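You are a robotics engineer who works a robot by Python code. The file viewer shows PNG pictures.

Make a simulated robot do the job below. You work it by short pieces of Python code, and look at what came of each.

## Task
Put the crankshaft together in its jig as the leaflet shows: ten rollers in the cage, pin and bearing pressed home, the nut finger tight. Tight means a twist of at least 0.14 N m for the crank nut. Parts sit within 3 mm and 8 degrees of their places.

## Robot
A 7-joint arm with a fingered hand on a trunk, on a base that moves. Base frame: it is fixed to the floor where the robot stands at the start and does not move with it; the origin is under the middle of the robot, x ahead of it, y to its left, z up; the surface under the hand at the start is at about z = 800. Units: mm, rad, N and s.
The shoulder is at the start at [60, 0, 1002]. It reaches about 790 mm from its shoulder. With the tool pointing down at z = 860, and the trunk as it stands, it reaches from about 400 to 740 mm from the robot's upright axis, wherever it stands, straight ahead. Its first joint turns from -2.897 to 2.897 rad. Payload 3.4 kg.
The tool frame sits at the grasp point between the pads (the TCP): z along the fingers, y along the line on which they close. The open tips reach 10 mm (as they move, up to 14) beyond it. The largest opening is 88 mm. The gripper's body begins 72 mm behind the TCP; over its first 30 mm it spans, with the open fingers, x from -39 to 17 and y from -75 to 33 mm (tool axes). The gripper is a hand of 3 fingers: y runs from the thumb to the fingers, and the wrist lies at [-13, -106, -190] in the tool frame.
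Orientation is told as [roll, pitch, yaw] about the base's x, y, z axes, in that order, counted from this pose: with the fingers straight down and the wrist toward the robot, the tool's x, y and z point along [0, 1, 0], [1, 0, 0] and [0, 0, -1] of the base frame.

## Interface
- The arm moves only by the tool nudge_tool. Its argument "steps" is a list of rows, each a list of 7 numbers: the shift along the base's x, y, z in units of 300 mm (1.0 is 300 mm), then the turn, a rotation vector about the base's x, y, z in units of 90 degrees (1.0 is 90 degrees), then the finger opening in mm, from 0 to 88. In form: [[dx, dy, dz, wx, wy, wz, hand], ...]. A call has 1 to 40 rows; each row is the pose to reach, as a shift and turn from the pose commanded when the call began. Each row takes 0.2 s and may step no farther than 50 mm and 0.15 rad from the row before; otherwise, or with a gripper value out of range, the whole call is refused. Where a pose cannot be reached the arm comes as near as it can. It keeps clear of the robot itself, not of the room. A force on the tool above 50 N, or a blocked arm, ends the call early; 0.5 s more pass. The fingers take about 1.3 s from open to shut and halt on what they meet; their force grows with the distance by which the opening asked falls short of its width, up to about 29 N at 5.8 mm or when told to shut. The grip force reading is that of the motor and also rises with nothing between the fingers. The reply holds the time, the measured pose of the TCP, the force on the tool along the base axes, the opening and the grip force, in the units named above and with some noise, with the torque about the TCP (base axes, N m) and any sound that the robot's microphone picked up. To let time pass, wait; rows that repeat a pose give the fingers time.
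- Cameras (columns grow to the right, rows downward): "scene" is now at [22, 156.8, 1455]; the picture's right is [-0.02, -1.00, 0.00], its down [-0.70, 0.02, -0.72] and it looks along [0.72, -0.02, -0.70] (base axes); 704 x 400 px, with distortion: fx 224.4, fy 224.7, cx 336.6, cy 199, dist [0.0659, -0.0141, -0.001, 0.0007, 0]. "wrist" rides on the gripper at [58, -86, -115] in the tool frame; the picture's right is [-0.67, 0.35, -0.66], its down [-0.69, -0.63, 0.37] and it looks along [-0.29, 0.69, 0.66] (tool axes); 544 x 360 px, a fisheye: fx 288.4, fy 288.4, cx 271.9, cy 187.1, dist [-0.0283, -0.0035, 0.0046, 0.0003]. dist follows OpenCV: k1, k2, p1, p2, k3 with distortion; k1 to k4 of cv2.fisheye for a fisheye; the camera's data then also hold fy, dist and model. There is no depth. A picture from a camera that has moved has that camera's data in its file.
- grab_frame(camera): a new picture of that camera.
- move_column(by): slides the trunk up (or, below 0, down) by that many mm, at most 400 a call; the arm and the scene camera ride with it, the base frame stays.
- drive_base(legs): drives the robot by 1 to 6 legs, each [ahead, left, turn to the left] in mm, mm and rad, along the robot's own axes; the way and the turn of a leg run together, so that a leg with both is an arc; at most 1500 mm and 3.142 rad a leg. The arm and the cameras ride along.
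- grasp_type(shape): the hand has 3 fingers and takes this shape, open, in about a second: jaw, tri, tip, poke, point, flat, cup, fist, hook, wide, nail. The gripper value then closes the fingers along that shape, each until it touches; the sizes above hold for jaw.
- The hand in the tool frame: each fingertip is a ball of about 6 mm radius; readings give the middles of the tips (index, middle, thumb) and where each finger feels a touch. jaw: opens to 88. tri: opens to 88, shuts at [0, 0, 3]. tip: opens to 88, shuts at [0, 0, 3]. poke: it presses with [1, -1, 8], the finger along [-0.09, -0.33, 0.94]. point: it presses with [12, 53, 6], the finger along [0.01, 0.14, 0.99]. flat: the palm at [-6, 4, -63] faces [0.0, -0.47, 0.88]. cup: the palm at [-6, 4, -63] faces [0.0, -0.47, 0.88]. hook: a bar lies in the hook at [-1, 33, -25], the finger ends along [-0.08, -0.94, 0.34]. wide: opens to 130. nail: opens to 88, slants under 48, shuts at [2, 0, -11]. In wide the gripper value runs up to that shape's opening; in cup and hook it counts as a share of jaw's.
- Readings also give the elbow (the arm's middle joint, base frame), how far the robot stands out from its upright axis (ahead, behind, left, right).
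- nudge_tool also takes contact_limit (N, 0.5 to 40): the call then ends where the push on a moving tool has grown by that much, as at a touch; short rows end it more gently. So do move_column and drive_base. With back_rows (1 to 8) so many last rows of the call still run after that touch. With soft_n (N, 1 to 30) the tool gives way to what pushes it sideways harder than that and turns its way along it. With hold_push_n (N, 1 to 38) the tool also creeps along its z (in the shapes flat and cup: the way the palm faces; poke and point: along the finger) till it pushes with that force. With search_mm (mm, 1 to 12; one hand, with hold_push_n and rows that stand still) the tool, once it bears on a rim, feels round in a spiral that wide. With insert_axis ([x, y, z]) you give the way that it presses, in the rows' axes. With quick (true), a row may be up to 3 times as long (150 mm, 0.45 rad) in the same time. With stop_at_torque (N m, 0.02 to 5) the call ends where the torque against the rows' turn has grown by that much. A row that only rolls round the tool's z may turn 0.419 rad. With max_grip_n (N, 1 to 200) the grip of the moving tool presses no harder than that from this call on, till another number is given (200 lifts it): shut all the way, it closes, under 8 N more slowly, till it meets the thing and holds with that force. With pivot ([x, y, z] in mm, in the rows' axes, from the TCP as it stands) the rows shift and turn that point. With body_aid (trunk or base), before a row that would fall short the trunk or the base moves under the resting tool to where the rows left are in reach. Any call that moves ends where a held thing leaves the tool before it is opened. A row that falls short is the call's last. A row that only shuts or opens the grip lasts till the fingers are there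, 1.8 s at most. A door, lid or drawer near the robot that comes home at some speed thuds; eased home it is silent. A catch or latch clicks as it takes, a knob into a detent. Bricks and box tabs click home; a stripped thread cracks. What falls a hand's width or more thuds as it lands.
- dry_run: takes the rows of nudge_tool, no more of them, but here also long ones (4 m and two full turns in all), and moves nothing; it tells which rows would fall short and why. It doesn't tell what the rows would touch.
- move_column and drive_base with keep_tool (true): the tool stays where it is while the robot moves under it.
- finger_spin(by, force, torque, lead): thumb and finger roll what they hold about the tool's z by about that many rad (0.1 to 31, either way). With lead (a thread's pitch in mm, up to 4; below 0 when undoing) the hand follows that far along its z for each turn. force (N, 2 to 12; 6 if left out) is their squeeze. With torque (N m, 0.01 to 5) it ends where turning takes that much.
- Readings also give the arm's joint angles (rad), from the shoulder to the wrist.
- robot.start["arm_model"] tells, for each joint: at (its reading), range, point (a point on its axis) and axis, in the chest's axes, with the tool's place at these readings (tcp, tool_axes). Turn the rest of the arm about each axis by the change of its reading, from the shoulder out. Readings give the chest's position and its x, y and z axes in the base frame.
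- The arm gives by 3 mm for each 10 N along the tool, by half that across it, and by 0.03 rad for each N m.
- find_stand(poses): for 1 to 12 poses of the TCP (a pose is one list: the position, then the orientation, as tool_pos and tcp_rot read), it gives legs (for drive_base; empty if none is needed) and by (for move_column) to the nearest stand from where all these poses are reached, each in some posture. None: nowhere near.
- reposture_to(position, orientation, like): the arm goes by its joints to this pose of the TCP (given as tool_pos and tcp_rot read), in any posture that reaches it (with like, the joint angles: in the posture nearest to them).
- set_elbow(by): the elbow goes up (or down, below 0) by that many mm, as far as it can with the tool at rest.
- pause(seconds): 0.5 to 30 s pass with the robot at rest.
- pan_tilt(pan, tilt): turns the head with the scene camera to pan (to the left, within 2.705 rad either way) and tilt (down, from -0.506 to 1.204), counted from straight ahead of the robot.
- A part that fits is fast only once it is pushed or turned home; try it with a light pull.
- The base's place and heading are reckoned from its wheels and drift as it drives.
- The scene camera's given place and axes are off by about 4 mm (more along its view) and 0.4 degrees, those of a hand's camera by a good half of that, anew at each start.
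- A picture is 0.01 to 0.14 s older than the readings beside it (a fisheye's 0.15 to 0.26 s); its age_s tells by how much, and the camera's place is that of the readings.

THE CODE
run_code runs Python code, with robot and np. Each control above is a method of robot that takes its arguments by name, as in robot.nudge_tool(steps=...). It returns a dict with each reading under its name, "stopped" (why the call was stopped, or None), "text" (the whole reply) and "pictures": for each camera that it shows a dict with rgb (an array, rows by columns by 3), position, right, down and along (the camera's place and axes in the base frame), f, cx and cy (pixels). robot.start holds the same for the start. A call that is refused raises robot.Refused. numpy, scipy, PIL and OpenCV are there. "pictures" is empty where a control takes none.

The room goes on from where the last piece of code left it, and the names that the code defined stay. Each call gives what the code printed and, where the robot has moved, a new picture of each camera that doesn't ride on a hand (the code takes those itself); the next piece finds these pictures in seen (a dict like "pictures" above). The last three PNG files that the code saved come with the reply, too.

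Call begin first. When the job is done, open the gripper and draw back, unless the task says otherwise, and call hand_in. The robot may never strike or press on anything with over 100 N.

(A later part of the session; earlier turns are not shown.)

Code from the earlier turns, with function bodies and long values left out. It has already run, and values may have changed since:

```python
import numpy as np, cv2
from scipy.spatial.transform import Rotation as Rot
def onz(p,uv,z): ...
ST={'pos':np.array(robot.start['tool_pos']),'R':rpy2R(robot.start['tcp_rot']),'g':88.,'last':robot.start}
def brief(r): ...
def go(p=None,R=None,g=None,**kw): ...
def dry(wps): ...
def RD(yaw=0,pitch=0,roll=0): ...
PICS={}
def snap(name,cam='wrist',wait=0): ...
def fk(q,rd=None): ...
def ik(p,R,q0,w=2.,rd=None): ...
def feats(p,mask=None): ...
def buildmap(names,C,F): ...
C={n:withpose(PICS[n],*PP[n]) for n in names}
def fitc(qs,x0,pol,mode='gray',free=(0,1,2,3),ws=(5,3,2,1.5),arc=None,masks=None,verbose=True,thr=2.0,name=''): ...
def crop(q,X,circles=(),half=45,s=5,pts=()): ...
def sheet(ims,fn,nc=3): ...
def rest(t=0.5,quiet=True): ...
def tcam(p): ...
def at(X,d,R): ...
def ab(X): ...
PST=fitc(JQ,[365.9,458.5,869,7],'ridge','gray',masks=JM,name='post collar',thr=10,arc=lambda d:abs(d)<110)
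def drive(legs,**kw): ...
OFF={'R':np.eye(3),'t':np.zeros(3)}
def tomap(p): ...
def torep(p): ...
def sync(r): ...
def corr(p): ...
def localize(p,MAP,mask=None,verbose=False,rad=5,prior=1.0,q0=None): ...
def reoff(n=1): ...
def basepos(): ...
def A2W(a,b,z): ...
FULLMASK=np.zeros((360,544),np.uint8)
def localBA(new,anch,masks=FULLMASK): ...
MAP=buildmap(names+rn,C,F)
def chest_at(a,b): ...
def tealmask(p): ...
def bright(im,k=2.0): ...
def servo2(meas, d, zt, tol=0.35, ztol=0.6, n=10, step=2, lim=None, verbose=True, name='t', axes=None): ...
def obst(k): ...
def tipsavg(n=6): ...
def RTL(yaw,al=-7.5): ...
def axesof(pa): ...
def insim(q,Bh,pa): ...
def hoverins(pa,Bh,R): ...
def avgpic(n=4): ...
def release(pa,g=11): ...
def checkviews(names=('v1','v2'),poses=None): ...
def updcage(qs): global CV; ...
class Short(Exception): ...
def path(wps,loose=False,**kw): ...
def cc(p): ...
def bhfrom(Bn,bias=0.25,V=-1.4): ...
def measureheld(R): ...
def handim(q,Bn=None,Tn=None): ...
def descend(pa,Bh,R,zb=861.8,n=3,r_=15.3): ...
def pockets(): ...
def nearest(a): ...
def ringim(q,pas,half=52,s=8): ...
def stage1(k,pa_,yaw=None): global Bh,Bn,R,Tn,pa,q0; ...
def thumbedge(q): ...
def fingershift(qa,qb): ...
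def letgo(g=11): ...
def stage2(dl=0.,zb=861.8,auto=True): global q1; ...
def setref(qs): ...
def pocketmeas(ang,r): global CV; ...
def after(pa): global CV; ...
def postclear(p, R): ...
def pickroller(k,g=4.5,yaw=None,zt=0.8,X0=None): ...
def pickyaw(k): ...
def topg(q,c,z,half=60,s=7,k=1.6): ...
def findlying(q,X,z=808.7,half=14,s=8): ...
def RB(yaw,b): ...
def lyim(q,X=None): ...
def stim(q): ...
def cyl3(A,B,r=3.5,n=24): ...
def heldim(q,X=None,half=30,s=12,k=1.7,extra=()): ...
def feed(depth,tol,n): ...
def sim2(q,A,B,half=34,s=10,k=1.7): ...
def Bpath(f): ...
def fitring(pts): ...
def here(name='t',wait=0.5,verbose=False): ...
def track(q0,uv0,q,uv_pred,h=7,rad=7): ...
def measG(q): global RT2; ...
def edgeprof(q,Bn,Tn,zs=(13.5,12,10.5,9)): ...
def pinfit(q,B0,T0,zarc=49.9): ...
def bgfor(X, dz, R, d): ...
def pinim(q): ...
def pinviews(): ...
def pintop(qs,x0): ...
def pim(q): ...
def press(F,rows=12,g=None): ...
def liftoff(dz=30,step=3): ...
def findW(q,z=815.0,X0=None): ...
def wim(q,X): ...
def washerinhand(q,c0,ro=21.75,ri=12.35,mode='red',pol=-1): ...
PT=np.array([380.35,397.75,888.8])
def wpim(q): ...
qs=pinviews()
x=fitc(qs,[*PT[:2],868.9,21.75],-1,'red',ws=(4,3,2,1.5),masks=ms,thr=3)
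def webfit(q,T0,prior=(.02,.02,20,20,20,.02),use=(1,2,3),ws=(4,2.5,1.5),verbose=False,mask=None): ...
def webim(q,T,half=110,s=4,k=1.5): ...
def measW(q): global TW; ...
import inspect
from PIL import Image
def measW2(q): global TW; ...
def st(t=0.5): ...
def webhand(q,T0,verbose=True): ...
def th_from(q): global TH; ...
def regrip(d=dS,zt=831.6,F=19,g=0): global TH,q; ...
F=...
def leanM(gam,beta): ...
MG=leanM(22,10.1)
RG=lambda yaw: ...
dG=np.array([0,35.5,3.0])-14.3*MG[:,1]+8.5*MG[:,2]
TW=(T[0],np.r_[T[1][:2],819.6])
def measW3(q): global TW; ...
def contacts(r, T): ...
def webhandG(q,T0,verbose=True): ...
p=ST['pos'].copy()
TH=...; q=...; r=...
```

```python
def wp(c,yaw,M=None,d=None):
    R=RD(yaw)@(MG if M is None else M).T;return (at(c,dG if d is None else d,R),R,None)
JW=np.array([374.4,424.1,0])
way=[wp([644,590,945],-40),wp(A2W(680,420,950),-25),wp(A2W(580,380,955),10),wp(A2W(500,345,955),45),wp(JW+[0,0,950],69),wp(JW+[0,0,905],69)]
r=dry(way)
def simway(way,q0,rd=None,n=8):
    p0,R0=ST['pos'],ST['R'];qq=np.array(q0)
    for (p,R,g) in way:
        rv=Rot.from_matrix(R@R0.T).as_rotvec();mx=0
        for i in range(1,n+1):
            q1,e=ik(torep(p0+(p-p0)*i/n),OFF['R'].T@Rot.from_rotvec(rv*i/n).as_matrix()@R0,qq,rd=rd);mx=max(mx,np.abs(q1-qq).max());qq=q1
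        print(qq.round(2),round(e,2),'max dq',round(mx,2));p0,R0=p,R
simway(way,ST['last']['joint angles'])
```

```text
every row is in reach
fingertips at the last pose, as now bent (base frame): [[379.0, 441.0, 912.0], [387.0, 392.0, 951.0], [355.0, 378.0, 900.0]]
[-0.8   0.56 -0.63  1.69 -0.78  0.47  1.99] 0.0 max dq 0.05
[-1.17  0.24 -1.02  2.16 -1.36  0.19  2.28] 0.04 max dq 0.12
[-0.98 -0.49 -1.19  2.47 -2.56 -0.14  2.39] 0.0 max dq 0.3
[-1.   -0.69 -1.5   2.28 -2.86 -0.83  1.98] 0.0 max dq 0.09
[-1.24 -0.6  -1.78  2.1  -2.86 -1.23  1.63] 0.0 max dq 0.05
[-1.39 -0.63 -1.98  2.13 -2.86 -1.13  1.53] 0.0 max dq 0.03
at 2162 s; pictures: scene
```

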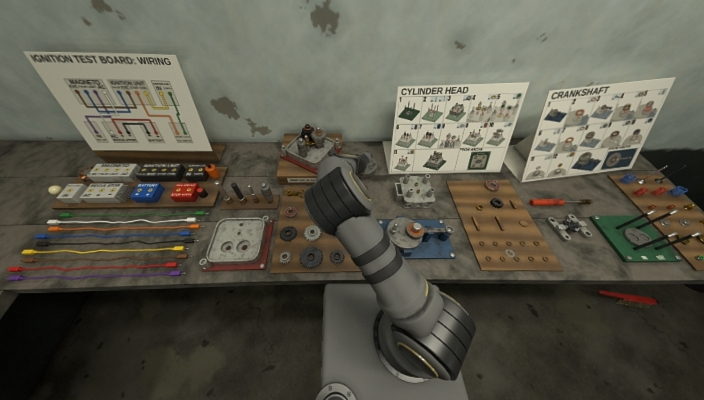

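```python
def setdown(maxd=22,step=1.5,Fend=-1.5):
    for i in range(int(maxd/step)):
        r=go(ST['pos']+[0,0,-step],step=0.5,quiet=True,loose=True);r2=rest(0.5);print(round(r2['tool_pos'][2],1),r2['mean force'][2],end=' | ')
        if r2['mean force'][2]>Fend or r['stopped']:break
    print()
go(ST['pos']+[0,0,-6],step=1,quiet=True,loose=True)
setdown();q=here('t');TH=webhandG(q,TH)
go(None,None,74,hold=2,quiet=True,loose=True);st()
go(ST['pos']+[0,0,60],step=5,quiet=True,loose=True);sync(rest())
q=here('t');T=webfit(q,TW,use=(0,1,2,3),ws=(6,4,2.5,1.5));TW=(T[0],np.r_[T[1][:2],819.6]);print(T[1],np.degrees(np.arctan2(T[0][1,0],T[0][0,0])),ST['last']['joint angles'])
sheet([webim(q,TW,s=3,half=130)],'a.png',1)
MG2=leanM(22,12)
for (a,b,dz) in((131,379,0),(131,379,-150),(80,379,0),(80,379,-150),(80,300,-100)):
    rd=chest_at(a,b);rd['chest position'][2]+=dz;print(a,b,dz)
    way=[wp([644,590,820],-40,MG2),wp([644,590,950],-40,MG2),wp(A2W(720,425,955),5,MG2),wp(A2W(640,400,955),40,MG2),wp(A2W(550,365,955),69,MG2),wp(JW+[0,0,950],69,MG2),wp(JW+[0,0,905],69,MG2)]
    simway(way,[-0.5,0.9,-0.3,1.4,-0.5,0.6,1.7],rd)
```

```text
833.0 -13.34 | 831.6 -12.69 | 829.3 -12.4 | 827.8 -12.38 | 827.4 -12.17 | 826.5 -7.95 | 826.6 -3.2 | 826.2 1.04 | 
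web rel [-0.16 -0.06  1.71] | world [643.7 590.7 819.3] tilt deg [-0.62  0.14] yaw 174.85
F [-0.14, 0.02, 0.5] tq [0.0, -0.03, -0.03] gap 73.5 grip 0.1 [[-0.3, 42.7, 2.0], [-7.1, -2.7, -38.6], [0.4, -44.1, 1.8]] None
[643.454 590.362 819.605] 173.6286653397153 [-0.853, 0.766, -0.709, 1.702, -0.81, 0.328, 2.169]
131 379 0
[-1.01  1.04 -0.89  1.71 -0.56  0.18  2.18] 0.0 max dq 0.54
[-0.99  0.63 -0.85  1.71 -0.61  0.42  1.89] 0.0 max dq 0.06
[-0.5   0.29 -0.59  2.01 -1.42 -0.36  1.82] 0.01 max dq 0.23
[-0.25  0.34 -0.67  1.97 -1.77 -1.09  1.56] 0.0 max dq 0.09
[-0.07  0.44 -0.69  1.86 -2.06 -1.58  1.24] 0.0 max dq 0.07
[-0.01  0.26 -0.81  2.12 -2.26 -1.59  1.07] 0.0 max dq 0.04
[ 0.03  0.4  -0.77  2.14 -2.19 -1.54  0.93] 0.0 max dq 0.02
131 379 -150
[-0.75  0.49 -0.53  1.69 -0.91  0.56  2.04] 0.0 max dq 0.5
[-0.66  0.33 -0.44  1.44 -0.7   0.84  1.64] 0.0 max dq 0.05
[-0.25  0.06 -0.3   1.74  0.54  0.5  -0.18] 0.03 max dq 0.34
[-0.03  0.09 -0.41  1.7   1.    1.18 -1.08] 0.0 max dq 0.19
[ 0.12  0.19 -0.46  1.59  0.94  1.75 -1.48] 0.0 max dq 0.08
[ 0.19 -0.04 -0.54  1.85  0.78  1.81 -1.62] 0.0 max dq 0.04
[ 0.2   0.   -0.55  1.96  0.77  1.72 -1.74] 0.0 max dq 0.01
80 379 0
[-0.78  1.07 -0.72  1.44 -0.63  0.3   2.12] 0.0 max dq 0.33
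[-0.71  0.73 -0.61  1.43 -0.61  0.51  1.83] 0.0 max dq 0.05
[ 0.7   0.55  0.82  1.77 -0.83  0.1   0.87] 0.06 max dq 0.39
[ 1.29  1.28  1.58  1.74 -0.76  0.72 -0.19] 0.01 max dq 0.21
[ 1.37  1.47  1.71  1.64 -0.63  1.27 -0.69] 0.0 max dq 0.08
[ 1.73  1.52  1.75  1.94 -0.61  1.32 -0.71] 0.0 max dq 0.05
[ 1.74  1.57  1.64  1.97 -0.68  1.27 -0.77] 0.0 max dq 0.01
80 379 -150
[-0.63  0.66 -0.49  1.41 -0.71  0.58  1.84] 0.0 max dq 0.31
[-0.53  0.54 -0.38  1.13 -0.56  0.87  1.5 ] 0.01 max dq 0.05
[ 0.19  0.25  0.19  1.5   0.37  0.52 -0.05] 0.03 max dq 0.27
[ 0.57  0.29  0.32  1.47  0.84  1.1  -0.95] 0.0 max dq 0.19
[ 0.71  0.37  0.33  1.35  0.79  1.63 -1.31] 0.0 max dq 0.07
[ 0.88  0.12  0.25  1.68  0.81  1.76 -1.54] 0.0 max dq 0.05
[ 0.88  0.15  0.25  1.79  0.79  1.66 -1.64] 0.0 max dq 0.01
80 300 -100
[-0.75  0.86 -0.49  1.27 -0.69  0.66  1.99] 0.0 max dq 0.2
[-0.67  0.7  -0.41  1.06 -0.6   0.91  1.69] 0.0 max dq 0.04
[ 0.09  0.31  0.29  1.6  -0.01  0.32  0.38] 0.05 max dq 0.29
[ 0.92  0.37  0.96  1.68  0.63  0.74 -0.83] 0.0 max dq 0.24
[ 1.11  0.45  1.05  1.63  0.58  1.25 -1.2 ] 0.0 max dq 0.07
[ 1.53 -0.    1.07  1.98  0.89  1.52 -1.57] 0.01 max dq 0.07
[ 1.49  0.13  1.08  2.06  0.81  1.35 -1.62] 0.0 max dq 0.02
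at 2182 s; pictures: scene, a.png
```

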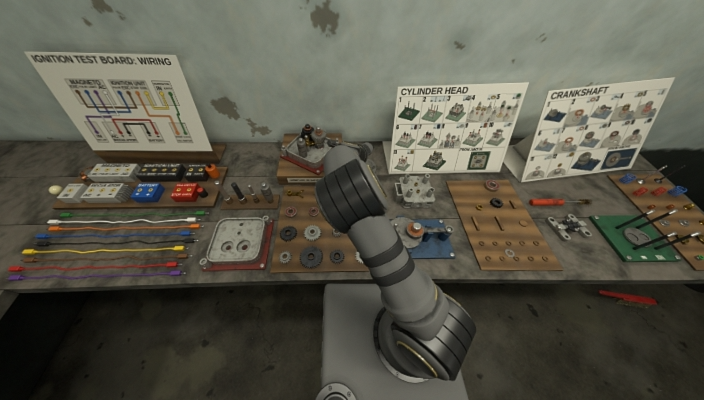

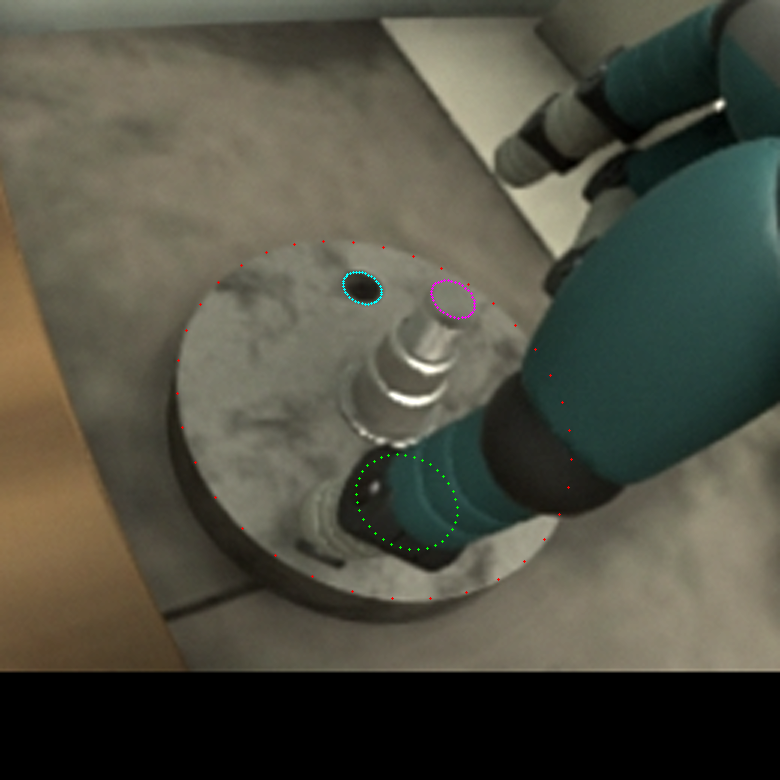

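```python
s=robot.grab_frame(camera='scene')['pictures']['scene']
s=dict(s);s.setdefault('model','pinhole')
for z in(860,880):
    P=onz(s,np.array([[374,335],[395,302],[380,312],[430,380]],float),z);print(z,[ab(tomap(x)).round(0) for x in P])
go(ST['pos']+[0,0,120],step=20,quiet=True)
drive([[-45,0,0]])
r=robot.move_column(by=-150,keep_tool=True);brief(r);sync(r);print(r['joint angles'],r['chest position'],r['stands out'])
```

```text
860 [array([193., 454., 860.]), array([262., 394., 860.]), array([240., 434., 860.]), array([117., 346., 860.])]
880 [array([191., 456., 880.]), array([258., 399., 880.]), array([236., 437., 880.]), array([118., 353., 880.])]
stopped=None | clock=2185.3 | tool_pos=[583.9, 598.0, 1004.9] | tcp_rot=[0.382, -0.18, -0.694] | ft_force=[-0.4, 0.6, 0.6] | ft_torque=[0.03, 0.01, 0.02] | finger_gap=73.5 | grip_force=0.0 
base a,b,h [ 84.309 381.881  12.56 ]
stopped=None | clock=2187.9 | tool_pos=[583.0, 598.2, 1005.0] | tcp_rot=[0.382, -0.18, -0.693] | ft_force=[0.5, 0.7, -0.3] | ft_torque=[-0.01, -0.01, 0.02] | finger_gap=73.5 | grip_force=0.1 
[-0.66, 0.37, -0.499, 1.223, -0.508, 0.953, 1.424] [-3.5, 394.6, 883.3] [654.0, 276.0, 281.0, 277.0]
at 2188 s; pictures: scene
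```

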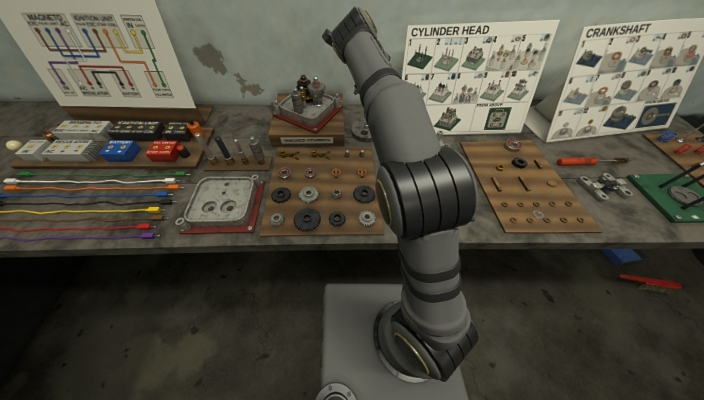

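```python
MG=leanM(22,12);dG=np.array([0,35.0,3.0])-13.5*MG[:,1]+8.5*MG[:,2]
go(None,None,60,hold=1,quiet=True)
WAY=[([644,590,950],-40),(A2W(730,428,955),-25),(A2W(725,426,955),-10),(A2W(715,424,955),5),(A2W(680,412,955),22),(A2W(640,400,955),40),(A2W(595,382,955),55),(A2W(550,365,955),69),(JW+[0,0,950],69)]
for c,y in WAY:
    p,R,_=wp(c,y);t0=ST['last']['clock'];r=go(p,R,step=15,astep=0.04,quiet=True);print(y,r['joint angles'],round(r['clock']-t0,1),np.round(r['elbow']))
q=here('j0');Image.fromarray(bright(q['rgb'],1.3)).resize((1088,720),Image.LANCZOS).save('a.png')
```

```text
-40 [-0.593, 0.55, -0.494, 1.157, -0.482, 0.838, 1.47] 1.6 [ 174.  515. 1091.]
-25 [-0.532, 0.298, -0.422, 1.468, -0.447, 0.581, 1.199] 2.0 [ 142.  471. 1125.]
-10 [-0.244, 0.229, -0.201, 1.539, -0.051, 0.445, 0.593] 1.9 [ 138.  444. 1132.]
5 [0.086, 0.227, 0.044, 1.539, 0.469, 0.517, -0.127] 1.8 [ 146.  420. 1132.]
22 [0.309, 0.22, 0.134, 1.552, 0.813, 0.782, -0.682] 2.1 [ 145.  403. 1129.]
40 [0.433, 0.274, 0.143, 1.48, 0.906, 1.129, -0.983] 2.2 [ 158.  388. 1127.]
55 [0.517, 0.323, 0.143, 1.415, 0.897, 1.415, -1.182] 2.1 [ 165.  377. 1123.]
69 [0.576, 0.36, 0.147, 1.363, 0.848, 1.658, -1.349] 2.1 [ 172.  367. 1118.]
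69 [0.712, 0.117, 0.065, 1.695, 0.822, 1.761, -1.559] 2.0 [ 110.  381. 1141.]
at 2207 s; pictures: scene, a.png
```

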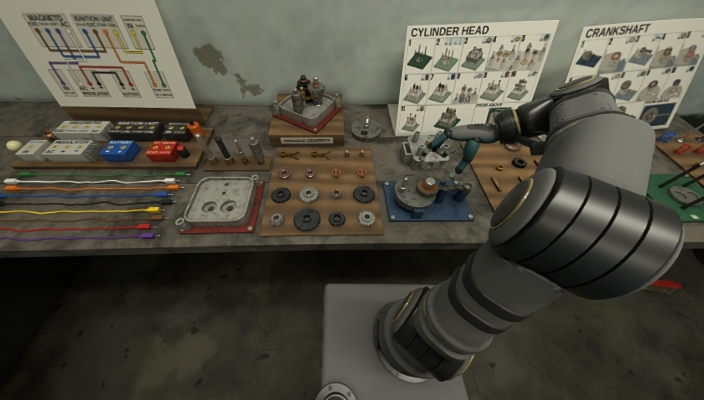

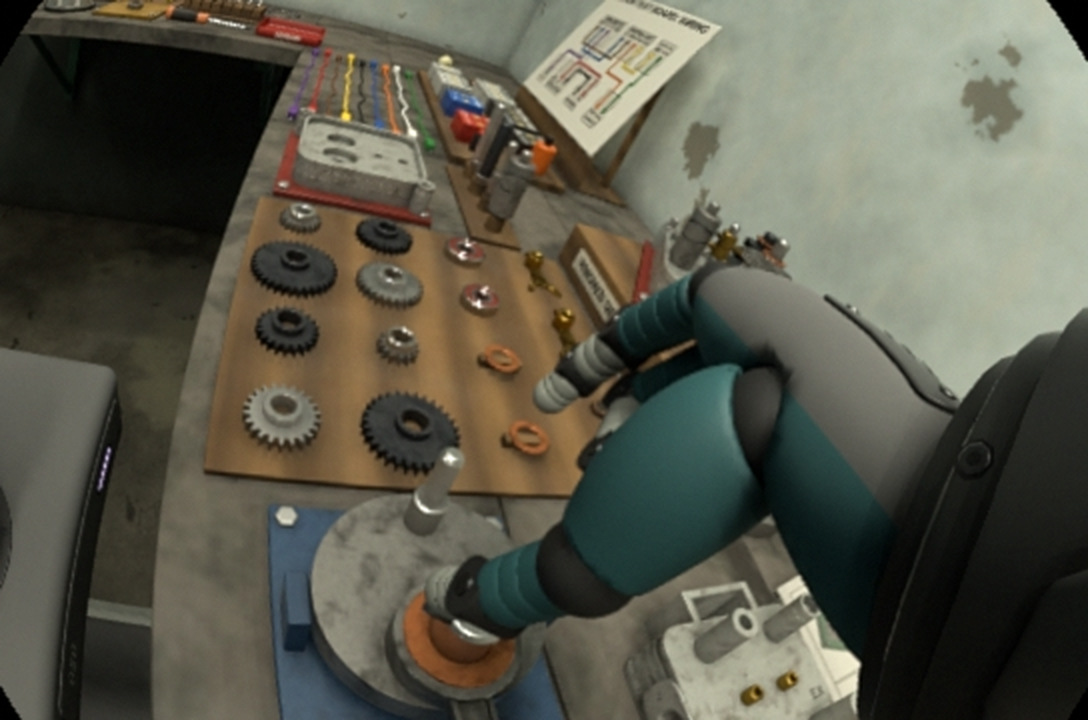

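```python
go([380,400,985],RD(45),step=20,astep=0.06,quiet=True);print(ST['last']['joint angles'])
q=reoff();C['ja']=q;PICS['ja']=PICS['t'];print(basepos())
offs=[(0,0,955),(-30,-45,935),(35,-35,935),(30,30,950),(-40,20,935),(0,0,930),(0,0,914)]
LN=[]
for i,o in enumerate(offs):
    p,R,_=wp(JW+np.array(o),69);go(p,R,step=15,astep=0.06,quiet=True);n='L%d'%i;here(n);LN.append(n)
    q2=localize(PICS[n],MAP,verbose=True)
sheet([bright(crop(C[n],[373,428,880],circles=[(*PT[:3],12.2),(*PST[:2],890,5),(374.4,424.1,849,51.5)],half=100,s=2),1.3) for n in LN],'a.png',4)
print(PT,PST)
```

```text
[0.7, -0.274, 0.126, 1.861, 0.641, 1.306, -1.234]
loc 184 [ 0.516 -3.253 -0.328 -0.251  1.405 -0.43 ] 0.26
loc 203 [-0.017  0.325  0.047  0.037 -0.019  0.173] 0.18
OFF yaw mrad -1.1 shift at tool [ 0.507 -3.213  0.048]
[ 84.762 383.339  12.544]
loc 62 [-0.902 -1.621 -0.685  0.061 -0.162  0.887] 0.22
loc 48 [-1.467 -2.264 -3.774 -0.171  1.142  0.388] 0.3
loc 78 [-0.553 -0.205  0.109 -0.271  0.035  0.578] 0.23
loc 88 [-1.236 -0.784  0.373 -0.467 -0.299  0.167] 0.2
loc 38 [-0.05  -0.831  0.651 -0.511 -0.487 -0.421] 0.25
loc 54 [-1.015 -1.116 -0.182 -0.246 -0.321  0.757] 0.21
loc 62 [-0.908  0.332 -1.588 -0.191  0.558  0.112] 0.21
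[380.35 397.75 888.8 ] [365.839 458.648 868.794   6.151]
at 2225 s; pictures: scene, a.png
```

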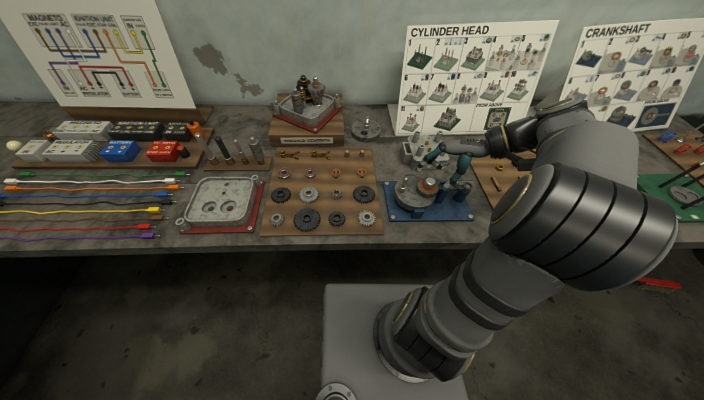

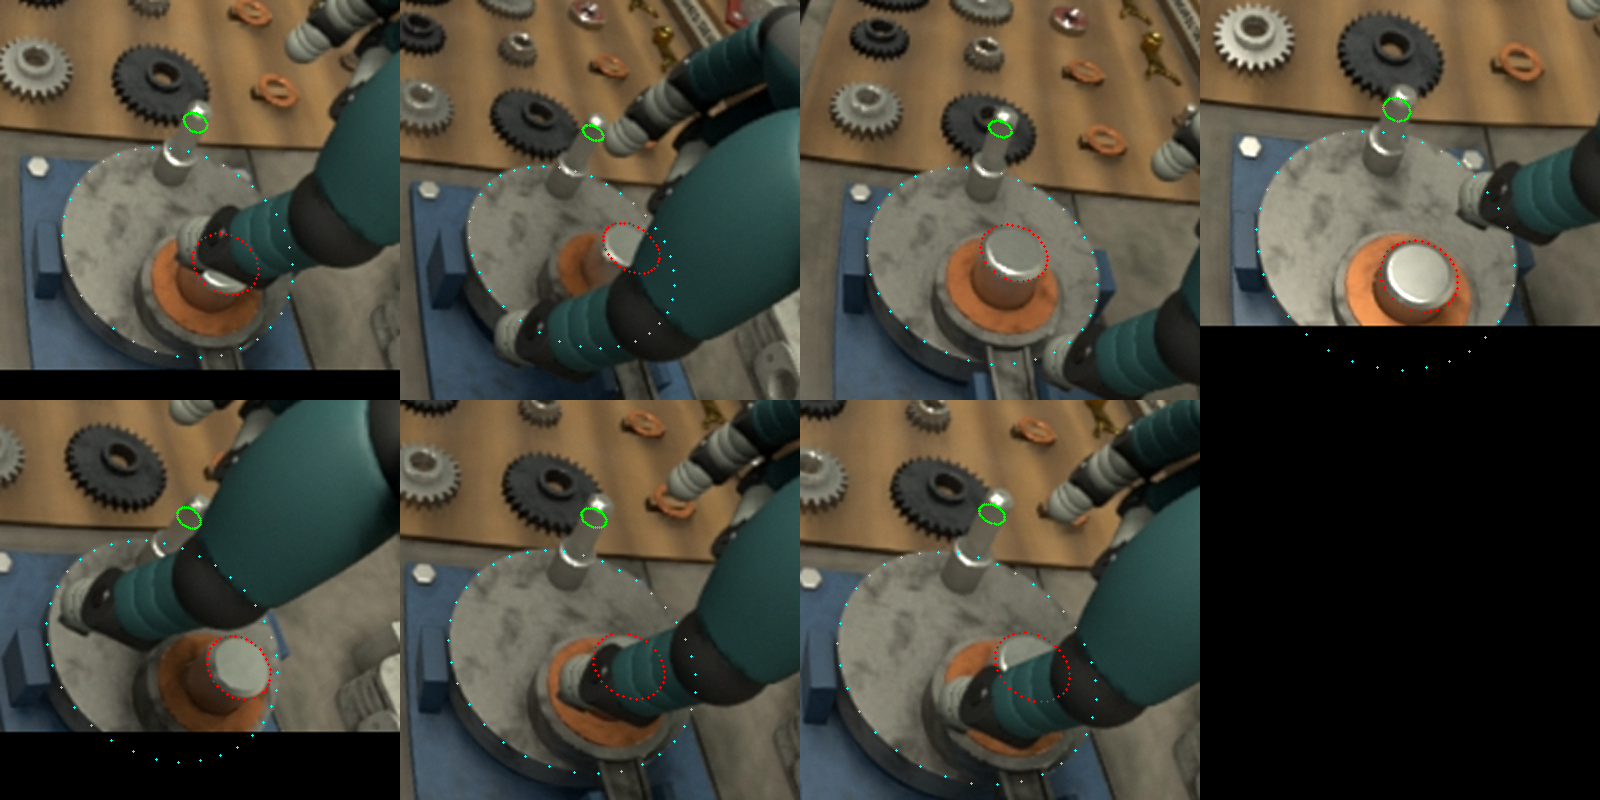

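```python
for n in LN:C[n]=localize(PICS[n],MAP)
F['ja']=feats(PICS['ja'],FULLMASK);print(FULLMASK.mean())
localBA(LN,['ja'])
MAPL=buildmap(LN,C,F);print(MAPL[0].shape,len(np.unique(MAPL[0],axis=0)))
for n in LN:C[n]=localize(PICS[n],MAPL,verbose=True,q0=C[n],rad=3,prior=0.3)
qs=[C[n] for n in('L2','L3','L4','L6','L1')]
PTL=pintop(qs,[*PT[:3],10.5])
x=fitc(qs,PTL,-1,'gray',free=(0,1,2,3),ws=(2,1.5),masks=[tealmask(q) for q in qs])
sheet([bright(crop(C[n],PTL,circles=[PTL,x],half=30,s=7),1.2) for n in('L2','L3','L4','L6')]+[bright(crop(C[n],[*PST[:2],884],circles=[(*PST[:2],z,r_) for z,r_ in((868.8,6.15),(885,5),(899,2.5))],half=30,s=7),1.3) for n in('L0','L2','L3','L6')],'a.png',4)
```

```text
Traceback (most recent call last):
  File "code281", line 2, in <module>
    F['ja']=feats(PICS['ja'],FULLMASK);print(FULLMASK.mean())
    ~^^^^^^
TypeError: 'int' object does not support item assignment
at 2225 s; pictures: none, as the robot has not moved
```

```python
F={}
F['ja']=feats(PICS['ja'],FULLMASK);print(FULLMASK.mean())
localBA(LN,['ja'])
MAPL=buildmap(LN,C,F);print(MAPL[0].shape,len(np.unique(MAPL[0],axis=0)))
for n in LN:C[n]=localize(PICS[n],MAPL,verbose=True,q0=C[n],rad=3,prior=0.3)
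qs=[C[n] for n in('L2','L3','L4','L6','L1')]
PTL=pintop(qs,[*PT[:3],10.5])
x=fitc(qs,PTL,-1,'gray',free=(0,1,2,3),ws=(2,1.5),masks=[tealmask(q) for q in qs])
sheet([bright(crop(C[n],PTL,circles=[PTL,x],half=30,s=7),1.2) for n in('L2','L3','L4','L6')]+[bright(crop(C[n],[*PST[:2],884],circles=[(*PST[:2],z,r_) for z,r_ in((868.8,6.15),(885,5),(899,2.5))],half=30,s=7),1.3) for n in('L0','L2','L3','L6')],'a.png',4)
```

```text
0.2908292483660131
[('L0', 'L1', 430), ('L0', 'L2', 484), ('L0', 'L3', 624), ('L0', 'L4', 515), ('L0', 'L5', 677), ('L0', 'L6', 517), ('L0', 'ja', 52), ('L1', 'L2', 413), ('L1', 'L3', 346), ('L1', 'L4', 518), ('L1', 'L5', 543), ('L1', 'L6', 566), ('L1', 'ja', 20), ('L2', 'L3', 449), ('L2', 'L4', 339), ('L2', 'L5', 536), ('L2', 'L6', 511), ('L2', 'ja', 33), ('L3', 'L4', 408), ('L3', 'L5', 501), ('L3', 'L6', 417), ('L3', 'ja', 91), ('L4', 'L5', 517), ('L4', 'L6', 437), ('L4', 'ja', 41), ('L5', 'L6', 711), ('L5', 'ja', 37), ('L6', 'ja', 38)]
[[ 0.123 -0.72  -1.368 -0.175  0.214 -0.378]
 [ 0.179  2.055  1.386  0.795 -0.338  0.343]
 [-0.308 -0.571 -0.262 -0.143  0.235 -0.207]
 [ 0.29  -0.7   -0.756 -0.169  0.079 -0.429]
 [-1.542 -0.767 -1.562 -0.035  0.571 -0.233]
 [-0.57   0.249 -0.15   0.075  0.139 -0.021]
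 [ 0.543  0.189  0.485  0.342  0.02  -0.258]]
(1162, 3) 313
loc 201 [-0.015 -0.014  0.017  0.02   0.019 -0.043] 0.09
loc 156 [-0.143  0.173  0.042  0.054  0.027  0.02 ] 0.1
loc 197 [-0.14  -0.223 -0.051 -0.051  0.038  0.029] 0.09
loc 199 [ 0.05  -0.176  0.166 -0.011 -0.031  0.006] 0.1
loc 182 [ 0.206  0.203 -0.079  0.014 -0.066  0.014] 0.09
loc 197 [ 0.096  0.04  -0.063  0.008 -0.021 -0.034] 0.11
loc 191 [-0.139  0.142 -0.246 -0.017  0.057  0.031] 0.1
 [380.187 397.592 889.76   10.5  ] n 240 med 0.27
 [379.863 397.557 890.043  10.256] n 242 med 0.27
at 2225 s; pictures: a.png
```

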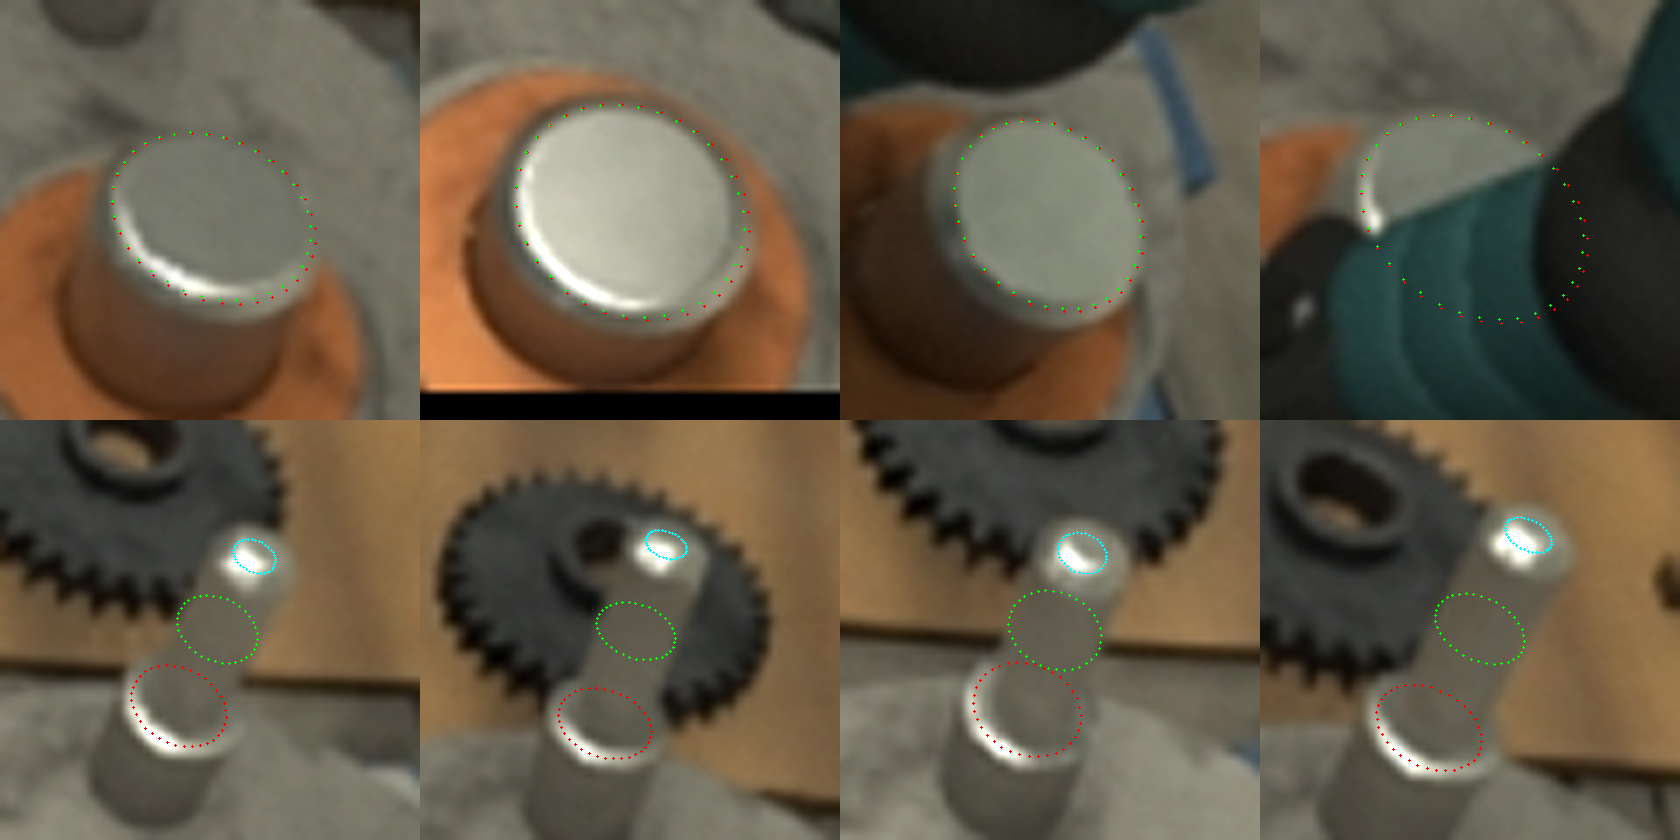

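```python
PSTL=np.array([366.15,458.7]);PINL=np.array([380.15,397.65])
for c,y in WAY[::-1]:
    p,R,_=wp(c,y);r=go(p,R,step=20,astep=0.06,quiet=True)
print(r['joint angles'])
R1=RG(-40);go(at([644,591,885],dG,R1),R1,74,step=10,quiet=True)
q=here('t');best=None
T=webfit(q,TW,use=(0,1,2,3),ws=(12,9,6,4,2.5,1.5));TW=(T[0],np.r_[T[1][:2],819.6]);print(T[1],np.degrees(np.arctan2(T[0][1,0],T[0][0,0])),ST['last']['joint angles'])
sheet([webim(q,TW,s=3,half=130)],'a.png',1)
```

```text
[-0.625, 0.555, -0.543, 1.164, -0.452, 0.827, 1.459]
[644.22  591.676 819.606] 173.1257411255633 [-0.66, 0.586, -0.555, 1.33, -0.546, 0.677, 1.623]
at 2240 s; pictures: scene, a.png
```

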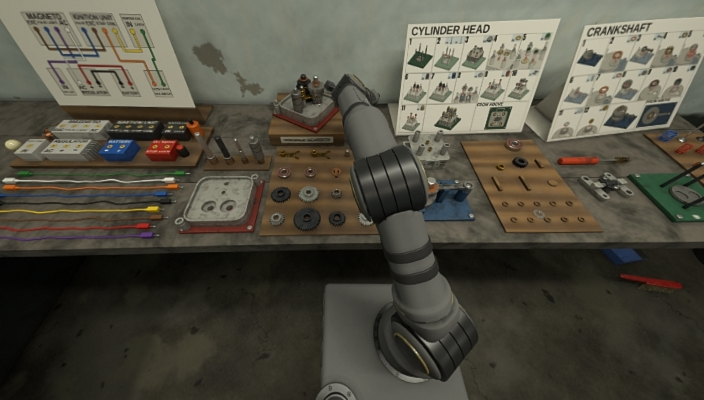

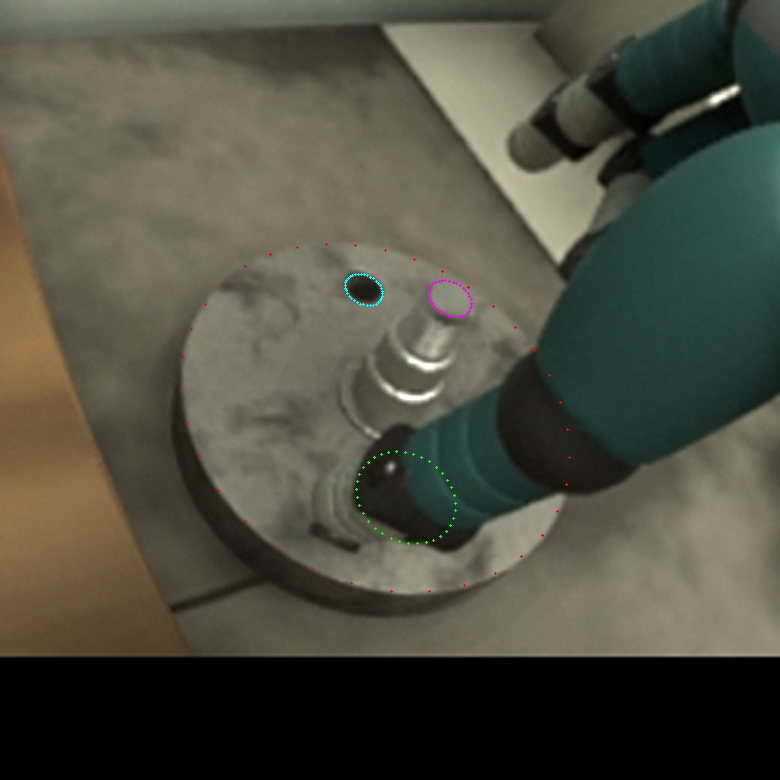

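```python
def gripweb(dx):
    global TH,q
    d=dG+dx*MG[:,0];zG=at([0,0,819.6],d,R1)[2]
    q,X,e,ok=servo2(measW3,d,zG,tol=0.45,ztol=0.55,n=9,step=2,lim=2)
    if not ok and np.linalg.norm(e)>1.2:return False
    go(None,None,50,hold=2,max_grip_n=8,quiet=True);r=st();q=here('t');TH=webhandG(q,th_from(q));contacts(r,TH)
    go(None,None,20,hold=3,max_grip_n=200,quiet=True);st(0.7);r=st(0.7);q=here('t');TH=webhandG(q,TH);contacts(r,TH)
    return r['grip_force']>27
zG=at([0,0,819.6],dG,R1)[2]
q,X,e,ok=servo2(measW3,dG,zG+38,tol=1.0,ztol=2,n=3,step=6,lim=3)
q,X,e,ok=servo2(measW3,dG,zG+10,tol=1.0,ztol=1.5,n=3,step=3,lim=2)
if ok and gripweb(-0.9):
    r=go(ST['pos']+[0,0,10],step=0.4,quiet=True,loose=True)
    r2=st(1.0);q=here('t');TH=webhandG(q,TH);contacts(r2,TH)
    if not r['stopped']:
        r=go(ST['pos']+[0,0,3],step=0.5,quiet=True,loose=True)
        for i in range(2):r2=st(1.0);q=here('t');TH=webhandG(q,TH);contacts(r2,TH)
sheet([webim(tcam(q),TH,s=3,half=130)],'a.png',1)
```

```text
err [ -0.44  -0.59 -26.82];  err [-0.56  0.88  0.04];  err [-0.35  0.09 -0.71]; ok
  err [ -0.37   0.08 -28.71];  err [ 0.23 -0.59  0.22]; ok
  err [ 0.8   0.09 -9.88];  err [-0.04  0.48  0.47];  err [-0.51  0.58  0.5 ];  err [ 0.71 -0.71 -1.22];  err [ 0.74 -0.33 -0.85];  err [-0.47  0.01  0.87];  err [-0.29  0.25  0.07]; ok
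F [0.97, -1.11, 0.16] tq [0.07, 0.06, 0.02] gap 63.6 grip 7.9 [[-1.0, 35.4, 3.4], [-6.7, -2.8, -47.4], [0.7, -35.5, 3.1]] [[0.3, 31.9, -0.1], None, [0.2, -32.2, 3.9]]
web rel [-0.95 -0.11  0.16] | world [643.1 591.5 818.8] tilt deg [-0.55  0.36] yaw 174.11
   tips [[0.2, 14.2, 8.0], [-24.1, -32.6, 44.1], [1.6, -55.4, -5.8]]
   touch [[0.1, 10.0, 10.9], None, [1.5, -52.0, -6.1]]
F [-0.63, -2.6, 0.01] tq [0.2, 0.23, -0.09] gap 55.7 grip 29.0 [[3.0, 33.6, 3.7], [-7.0, -1.9, -48.5], [1.1, -34.6, 3.0]] [[3.5, 31.8, 2.1], None, [0.7, -32.4, 3.8]]
F [-0.79, -2.98, 0.11] tq [0.24, 0.19, -0.09] gap 55.9 grip 29.2 [[3.0, 33.6, 3.7], [-7.0, -1.9, -48.5], [1.1, -34.6, 3.0]] [[3.4, 31.7, 1.8], None, [1.0, -32.0, 3.9]]
web rel [ 1.32 -0.27 -0.75] | world [644.7 591.1 818.7] tilt deg [-0.74  0.37] yaw 175.01
   tips [[1.7, 12.3, 7.9], [-27.1, -31.7, 44.2], [-0.3, -54.4, -6.3]]
   touch [[1.4, 10.0, 9.4], None, [-0.1, -51.7, -6.6]]
F [0.13, 0.49, -12.63] tq [0.12, 0.25, 0.01] gap 55.0 grip 28.8 [[2.8, 33.1, 3.3], [-7.0, -1.9, -48.5], [4.1, -34.7, 2.8]] [[2.9, 31.6, 2.2], None, [2.6, -31.5, 3.7]]
web rel [ 2.14 -0.92  0.41] | world [644.8 593.8 829.2] tilt deg [-0.02  0.42] yaw 173.73
   tips [[0.6, 12.4, 9.3], [-27.9, -31.1, 45.4], [1.6, -54.1, -3.9]]
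   touch [[0.2, 10.7, 10.0], None, [0.5, -50.7, -4.6]]
F [-0.38, 0.15, -12.77] tq [0.14, 0.25, -0.03] gap 55.0 grip 29.2 [[2.8, 33.1, 3.3], [-7.0, -1.9, -48.5], [4.1, -34.7, 2.8]] [[3.1, 31.4, 2.0], None, [2.8, -32.1, 4.5]]
web rel [ 2.14 -0.87  0.46] | world [645.1 595.7 831.5] tilt deg [-0.03  0.41] yaw 173.76
   tips [[0.6, 12.3, 9.3], [-27.9, -31.1, 45.4], [1.6, -54.2, -3.8]]
   touch [[0.4, 10.4, 10.3], None, [1.0, -51.2, -5.3]]
F [-0.07, -0.01, -12.9] tq [0.15, 0.23, -0.01] gap 55.0 grip 28.8 [[2.8, 33.1, 3.3], [-7.0, -1.9, -48.5], [4.1, -34.7, 2.8]] [[3.5, 31.0, 1.3], None, [2.5, -32.3, 3.3]]
web rel [ 2.13 -0.92  0.43] | world [645.1 595.7 831.5] tilt deg [-0.03  0.41] yaw 173.75
   tips [[0.6, 12.4, 9.3], [-27.9, -31.1, 45.4], [1.6, -54.1, -3.9]]
   touch [[0.5, 9.9, 10.9], None, [0.3, -51.5, -4.4]]
at 2273 s; pictures: scene, a.png
```

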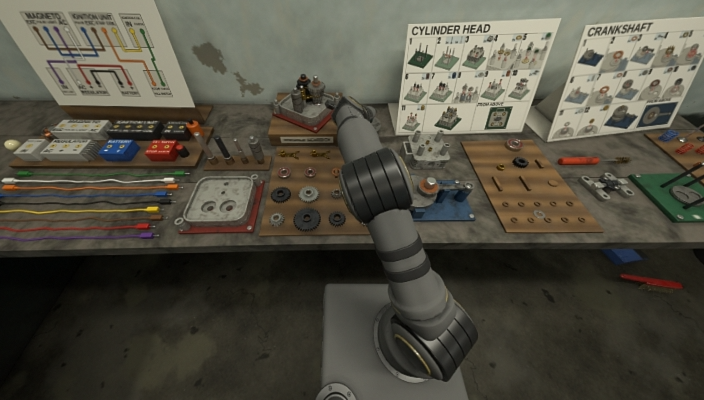

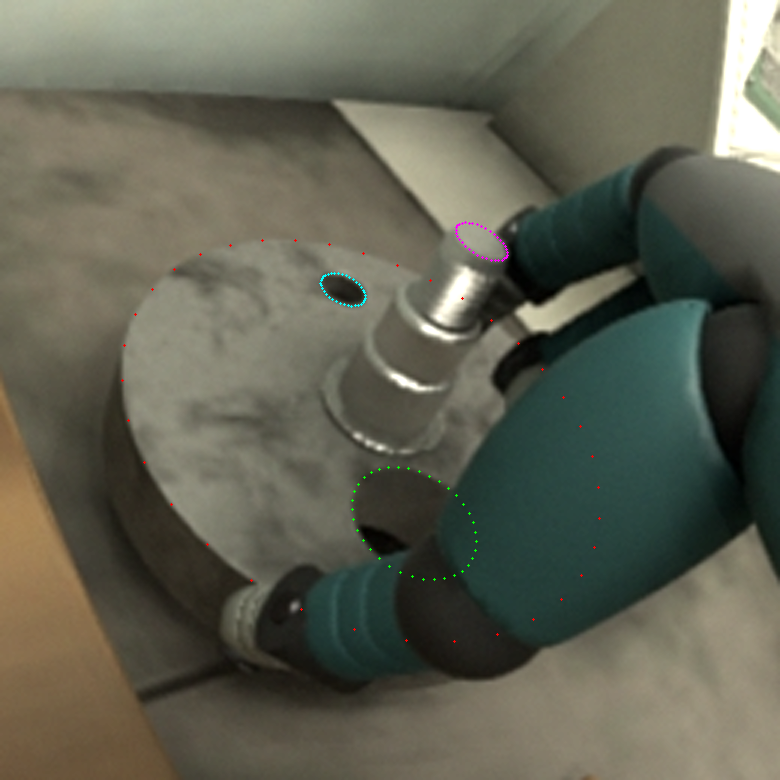

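```python
p=ST['pos'].copy();TH1=TH
for nm,wps,step in(('horiz',[p+[-10,0,0],p+[0,-8,0],p],6),('vert',[p+[0,0,8],p,p+[0,0,8],p],8)):
    r=path([(w,None,None) for w in wps],step=step,quiet=True,loose=True);print(nm);r2=st(1.0);q=here('t');TH=webhandG(q,TH);contacts(r2,TH)
    if r['stopped']:break
def smooth(p,R=None,n=24,**kw):
    # eased move in n rows
    p0,R0=ST['pos'].copy(),ST['R'].copy();R=R0 if R is None else R;rv=Rot.from_matrix(R@R0.T).as_rotvec()
    ss=0.5-0.5*np.cos(np.pi*np.arange(1,n+1)/n)
    return path([(p0+(np.array(p)-p0)*s_,Rot.from_rotvec(rv*s_).as_matrix()@R0,None) for s_ in ss],quiet=True,loose=True,**kw)
if not r['stopped'] and np.linalg.norm(TH[1]-TH1[1])<0.8:
    r=smooth(ST['pos']+[0,0,110],n=36);r2=st(1.0);q=here('t');TH=webhandG(q,TH);contacts(r2,TH);print(r['joint angles'])
```

```text
horiz
F [0.29, -0.07, -13.08] tq [0.14, 0.26, -0.01] gap 55.0 grip 29.2 [[2.8, 33.1, 3.3], [-7.0, -1.9, -48.5], [4.2, -36.5, 3.3]] [[2.6, 30.8, 1.7], None, [3.4, -32.3, 4.1]]
web rel [ 2.13 -0.96  0.56] | world [644.1 595.2 832.5] tilt deg [-0.09  0.37] yaw 173.67
   tips [[0.6, 12.4, 9.4], [-27.9, -31.0, 45.5], [1.9, -55.7, -4.5]]
   touch [[-0.2, 9.9, 10.3], None, [1.4, -51.4, -4.7]]
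vert
F [-0.13, 0.04, -13.05] tq [0.16, 0.25, 0.0] gap 55.0 grip 29.0 [[2.8, 33.1, 3.3], [-7.0, -1.9, -48.5], [4.2, -36.5, 3.3]] [[2.7, 30.7, 2.2], None, [4.2, -32.2, 4.1]]
web rel [ 2.11 -0.98  0.66] | world [644.3 595.5 830. ] tilt deg [0.05 0.34] yaw 173.58
   tips [[0.6, 12.5, 9.5], [-27.9, -31.0, 45.6], [1.9, -55.7, -4.4]]
   touch [[0.1, 9.9, 10.0], None, [2.2, -51.4, -4.3]]
F [0.02, 0.1, -12.94] tq [0.18, 0.23, -0.03] gap 52.8 grip 28.8 [[0.8, 32.0, 4.9], [-7.0, -1.9, -48.5], [-0.5, -34.4, 2.9]] [[0.7, 32.6, 2.1], None, [-0.3, -31.8, 3.4]]
web rel [3.07 0.85 4.51] | world [647.8 594.3 937.9] tilt deg [-1.73 -2.1 ] yaw -176.69
   tips [[-1.6, 10.0, 11.0], [-28.8, -32.8, 49.5], [-3.6, -55.2, -1.5]]
   touch [[-2.8, 10.1, 13.6], None, [-3.2, -52.6, -1.3]]
[-0.614, 0.553, -0.524, 1.171, -0.471, 0.827, 1.471]
at 2287 s; pictures: scene
```

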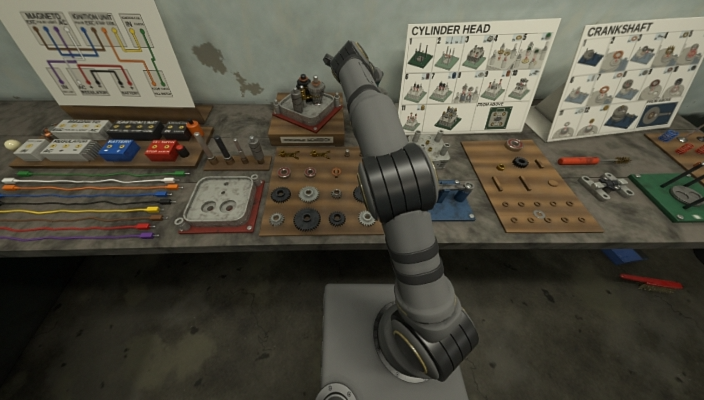

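```python
Ta=TH;Tb=webhandG(q,TH1);Tc=webhandG(q,TH)
sheet([webim(tcam(q),Ta,s=3,half=130),webim(tcam(q),TH1,s=3,half=130)],'a.png',2)
```

```text
web rel [3.04 0.84 4.52] | world [647.8 594.3 937.8] tilt deg [-1.68 -2.09] yaw -176.81
web rel [-1.07  0.04  4.31] | world [644.6 591.6 938.1] tilt deg [2.42 1.75] yaw 173.56
at 2287 s; pictures: a.png
```

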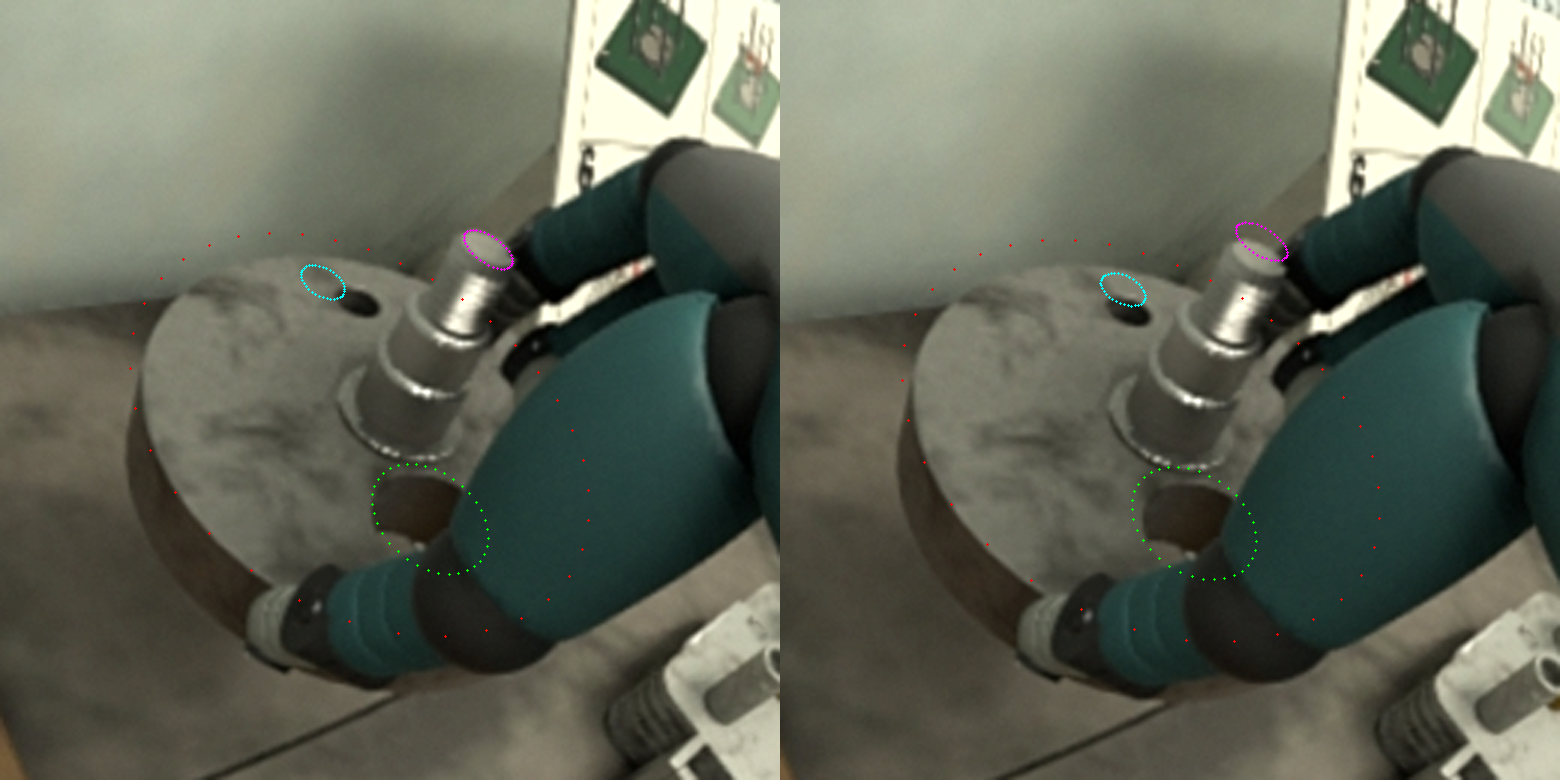

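```python
TH=Tc
r=smooth(ST['pos']+[0,0,-110],n=20);r2=st(0.5)
q=corr(snap('t'));TH=webhandG(q,TH);contacts(r2,TH)
setdown(step=1.5);q=here('t');TH=webhandG(q,TH);r2=st();contacts(r2,TH)
sheet([webim(tcam(q),TH,s=3,half=130)],'a.png',1)
```

```text
F [0.12, -0.37, -12.82] tq [0.18, 0.23, 0.01] gap 52.6 grip 29.2 [[0.1, 30.7, 4.3], [-7.0, -1.9, -48.5], [-0.5, -34.4, 2.9]] [[0.5, 31.6, 2.0], None, [0.3, -32.5, 4.2]]
web rel [-1.13 -0.05  5.14] | world [643.7 590.5 827.6] tilt deg [2.49 1.6 ] yaw 173.73
   tips [[1.7, 9.6, 11.6], [-24.6, -31.9, 50.1], [0.6, -54.3, -0.9]]
   touch [[1.2, 10.0, 14.0], None, [1.9, -52.3, -1.4]]
835.2 -12.88 | 834.1 -13.31 | 832.9 -12.99 | 830.0 -12.05 | 829.6 -11.55 | 828.6 -9.39 | 828.2 -5.77 | 827.4 -2.67 | 827.2 -1.9 | 826.6 2.29 | 
web rel [1.08 0.57 4.11] | world [644.2 591.5 818.8] tilt deg [-0.64  0.32] yaw 174.43
F [0.07, 0.08, 2.54] tq [0.03, 0.05, 0.15] gap 48.7 grip 29.0 [[1.0, 31.9, 4.4], [-7.0, -1.9, -48.5], [1.8, -33.9, 2.6]] [[0.7, 31.7, 3.6], None, [2.5, -30.7, 3.9]]
   tips [[0.4, 10.1, 11.1], [-26.9, -32.5, 49.1], [0.4, -54.7, -0.7]]
   touch [[-0.2, 9.8, 11.6], None, [1.6, -51.4, -1.0]]
at 2306 s; pictures: scene, a.png
```

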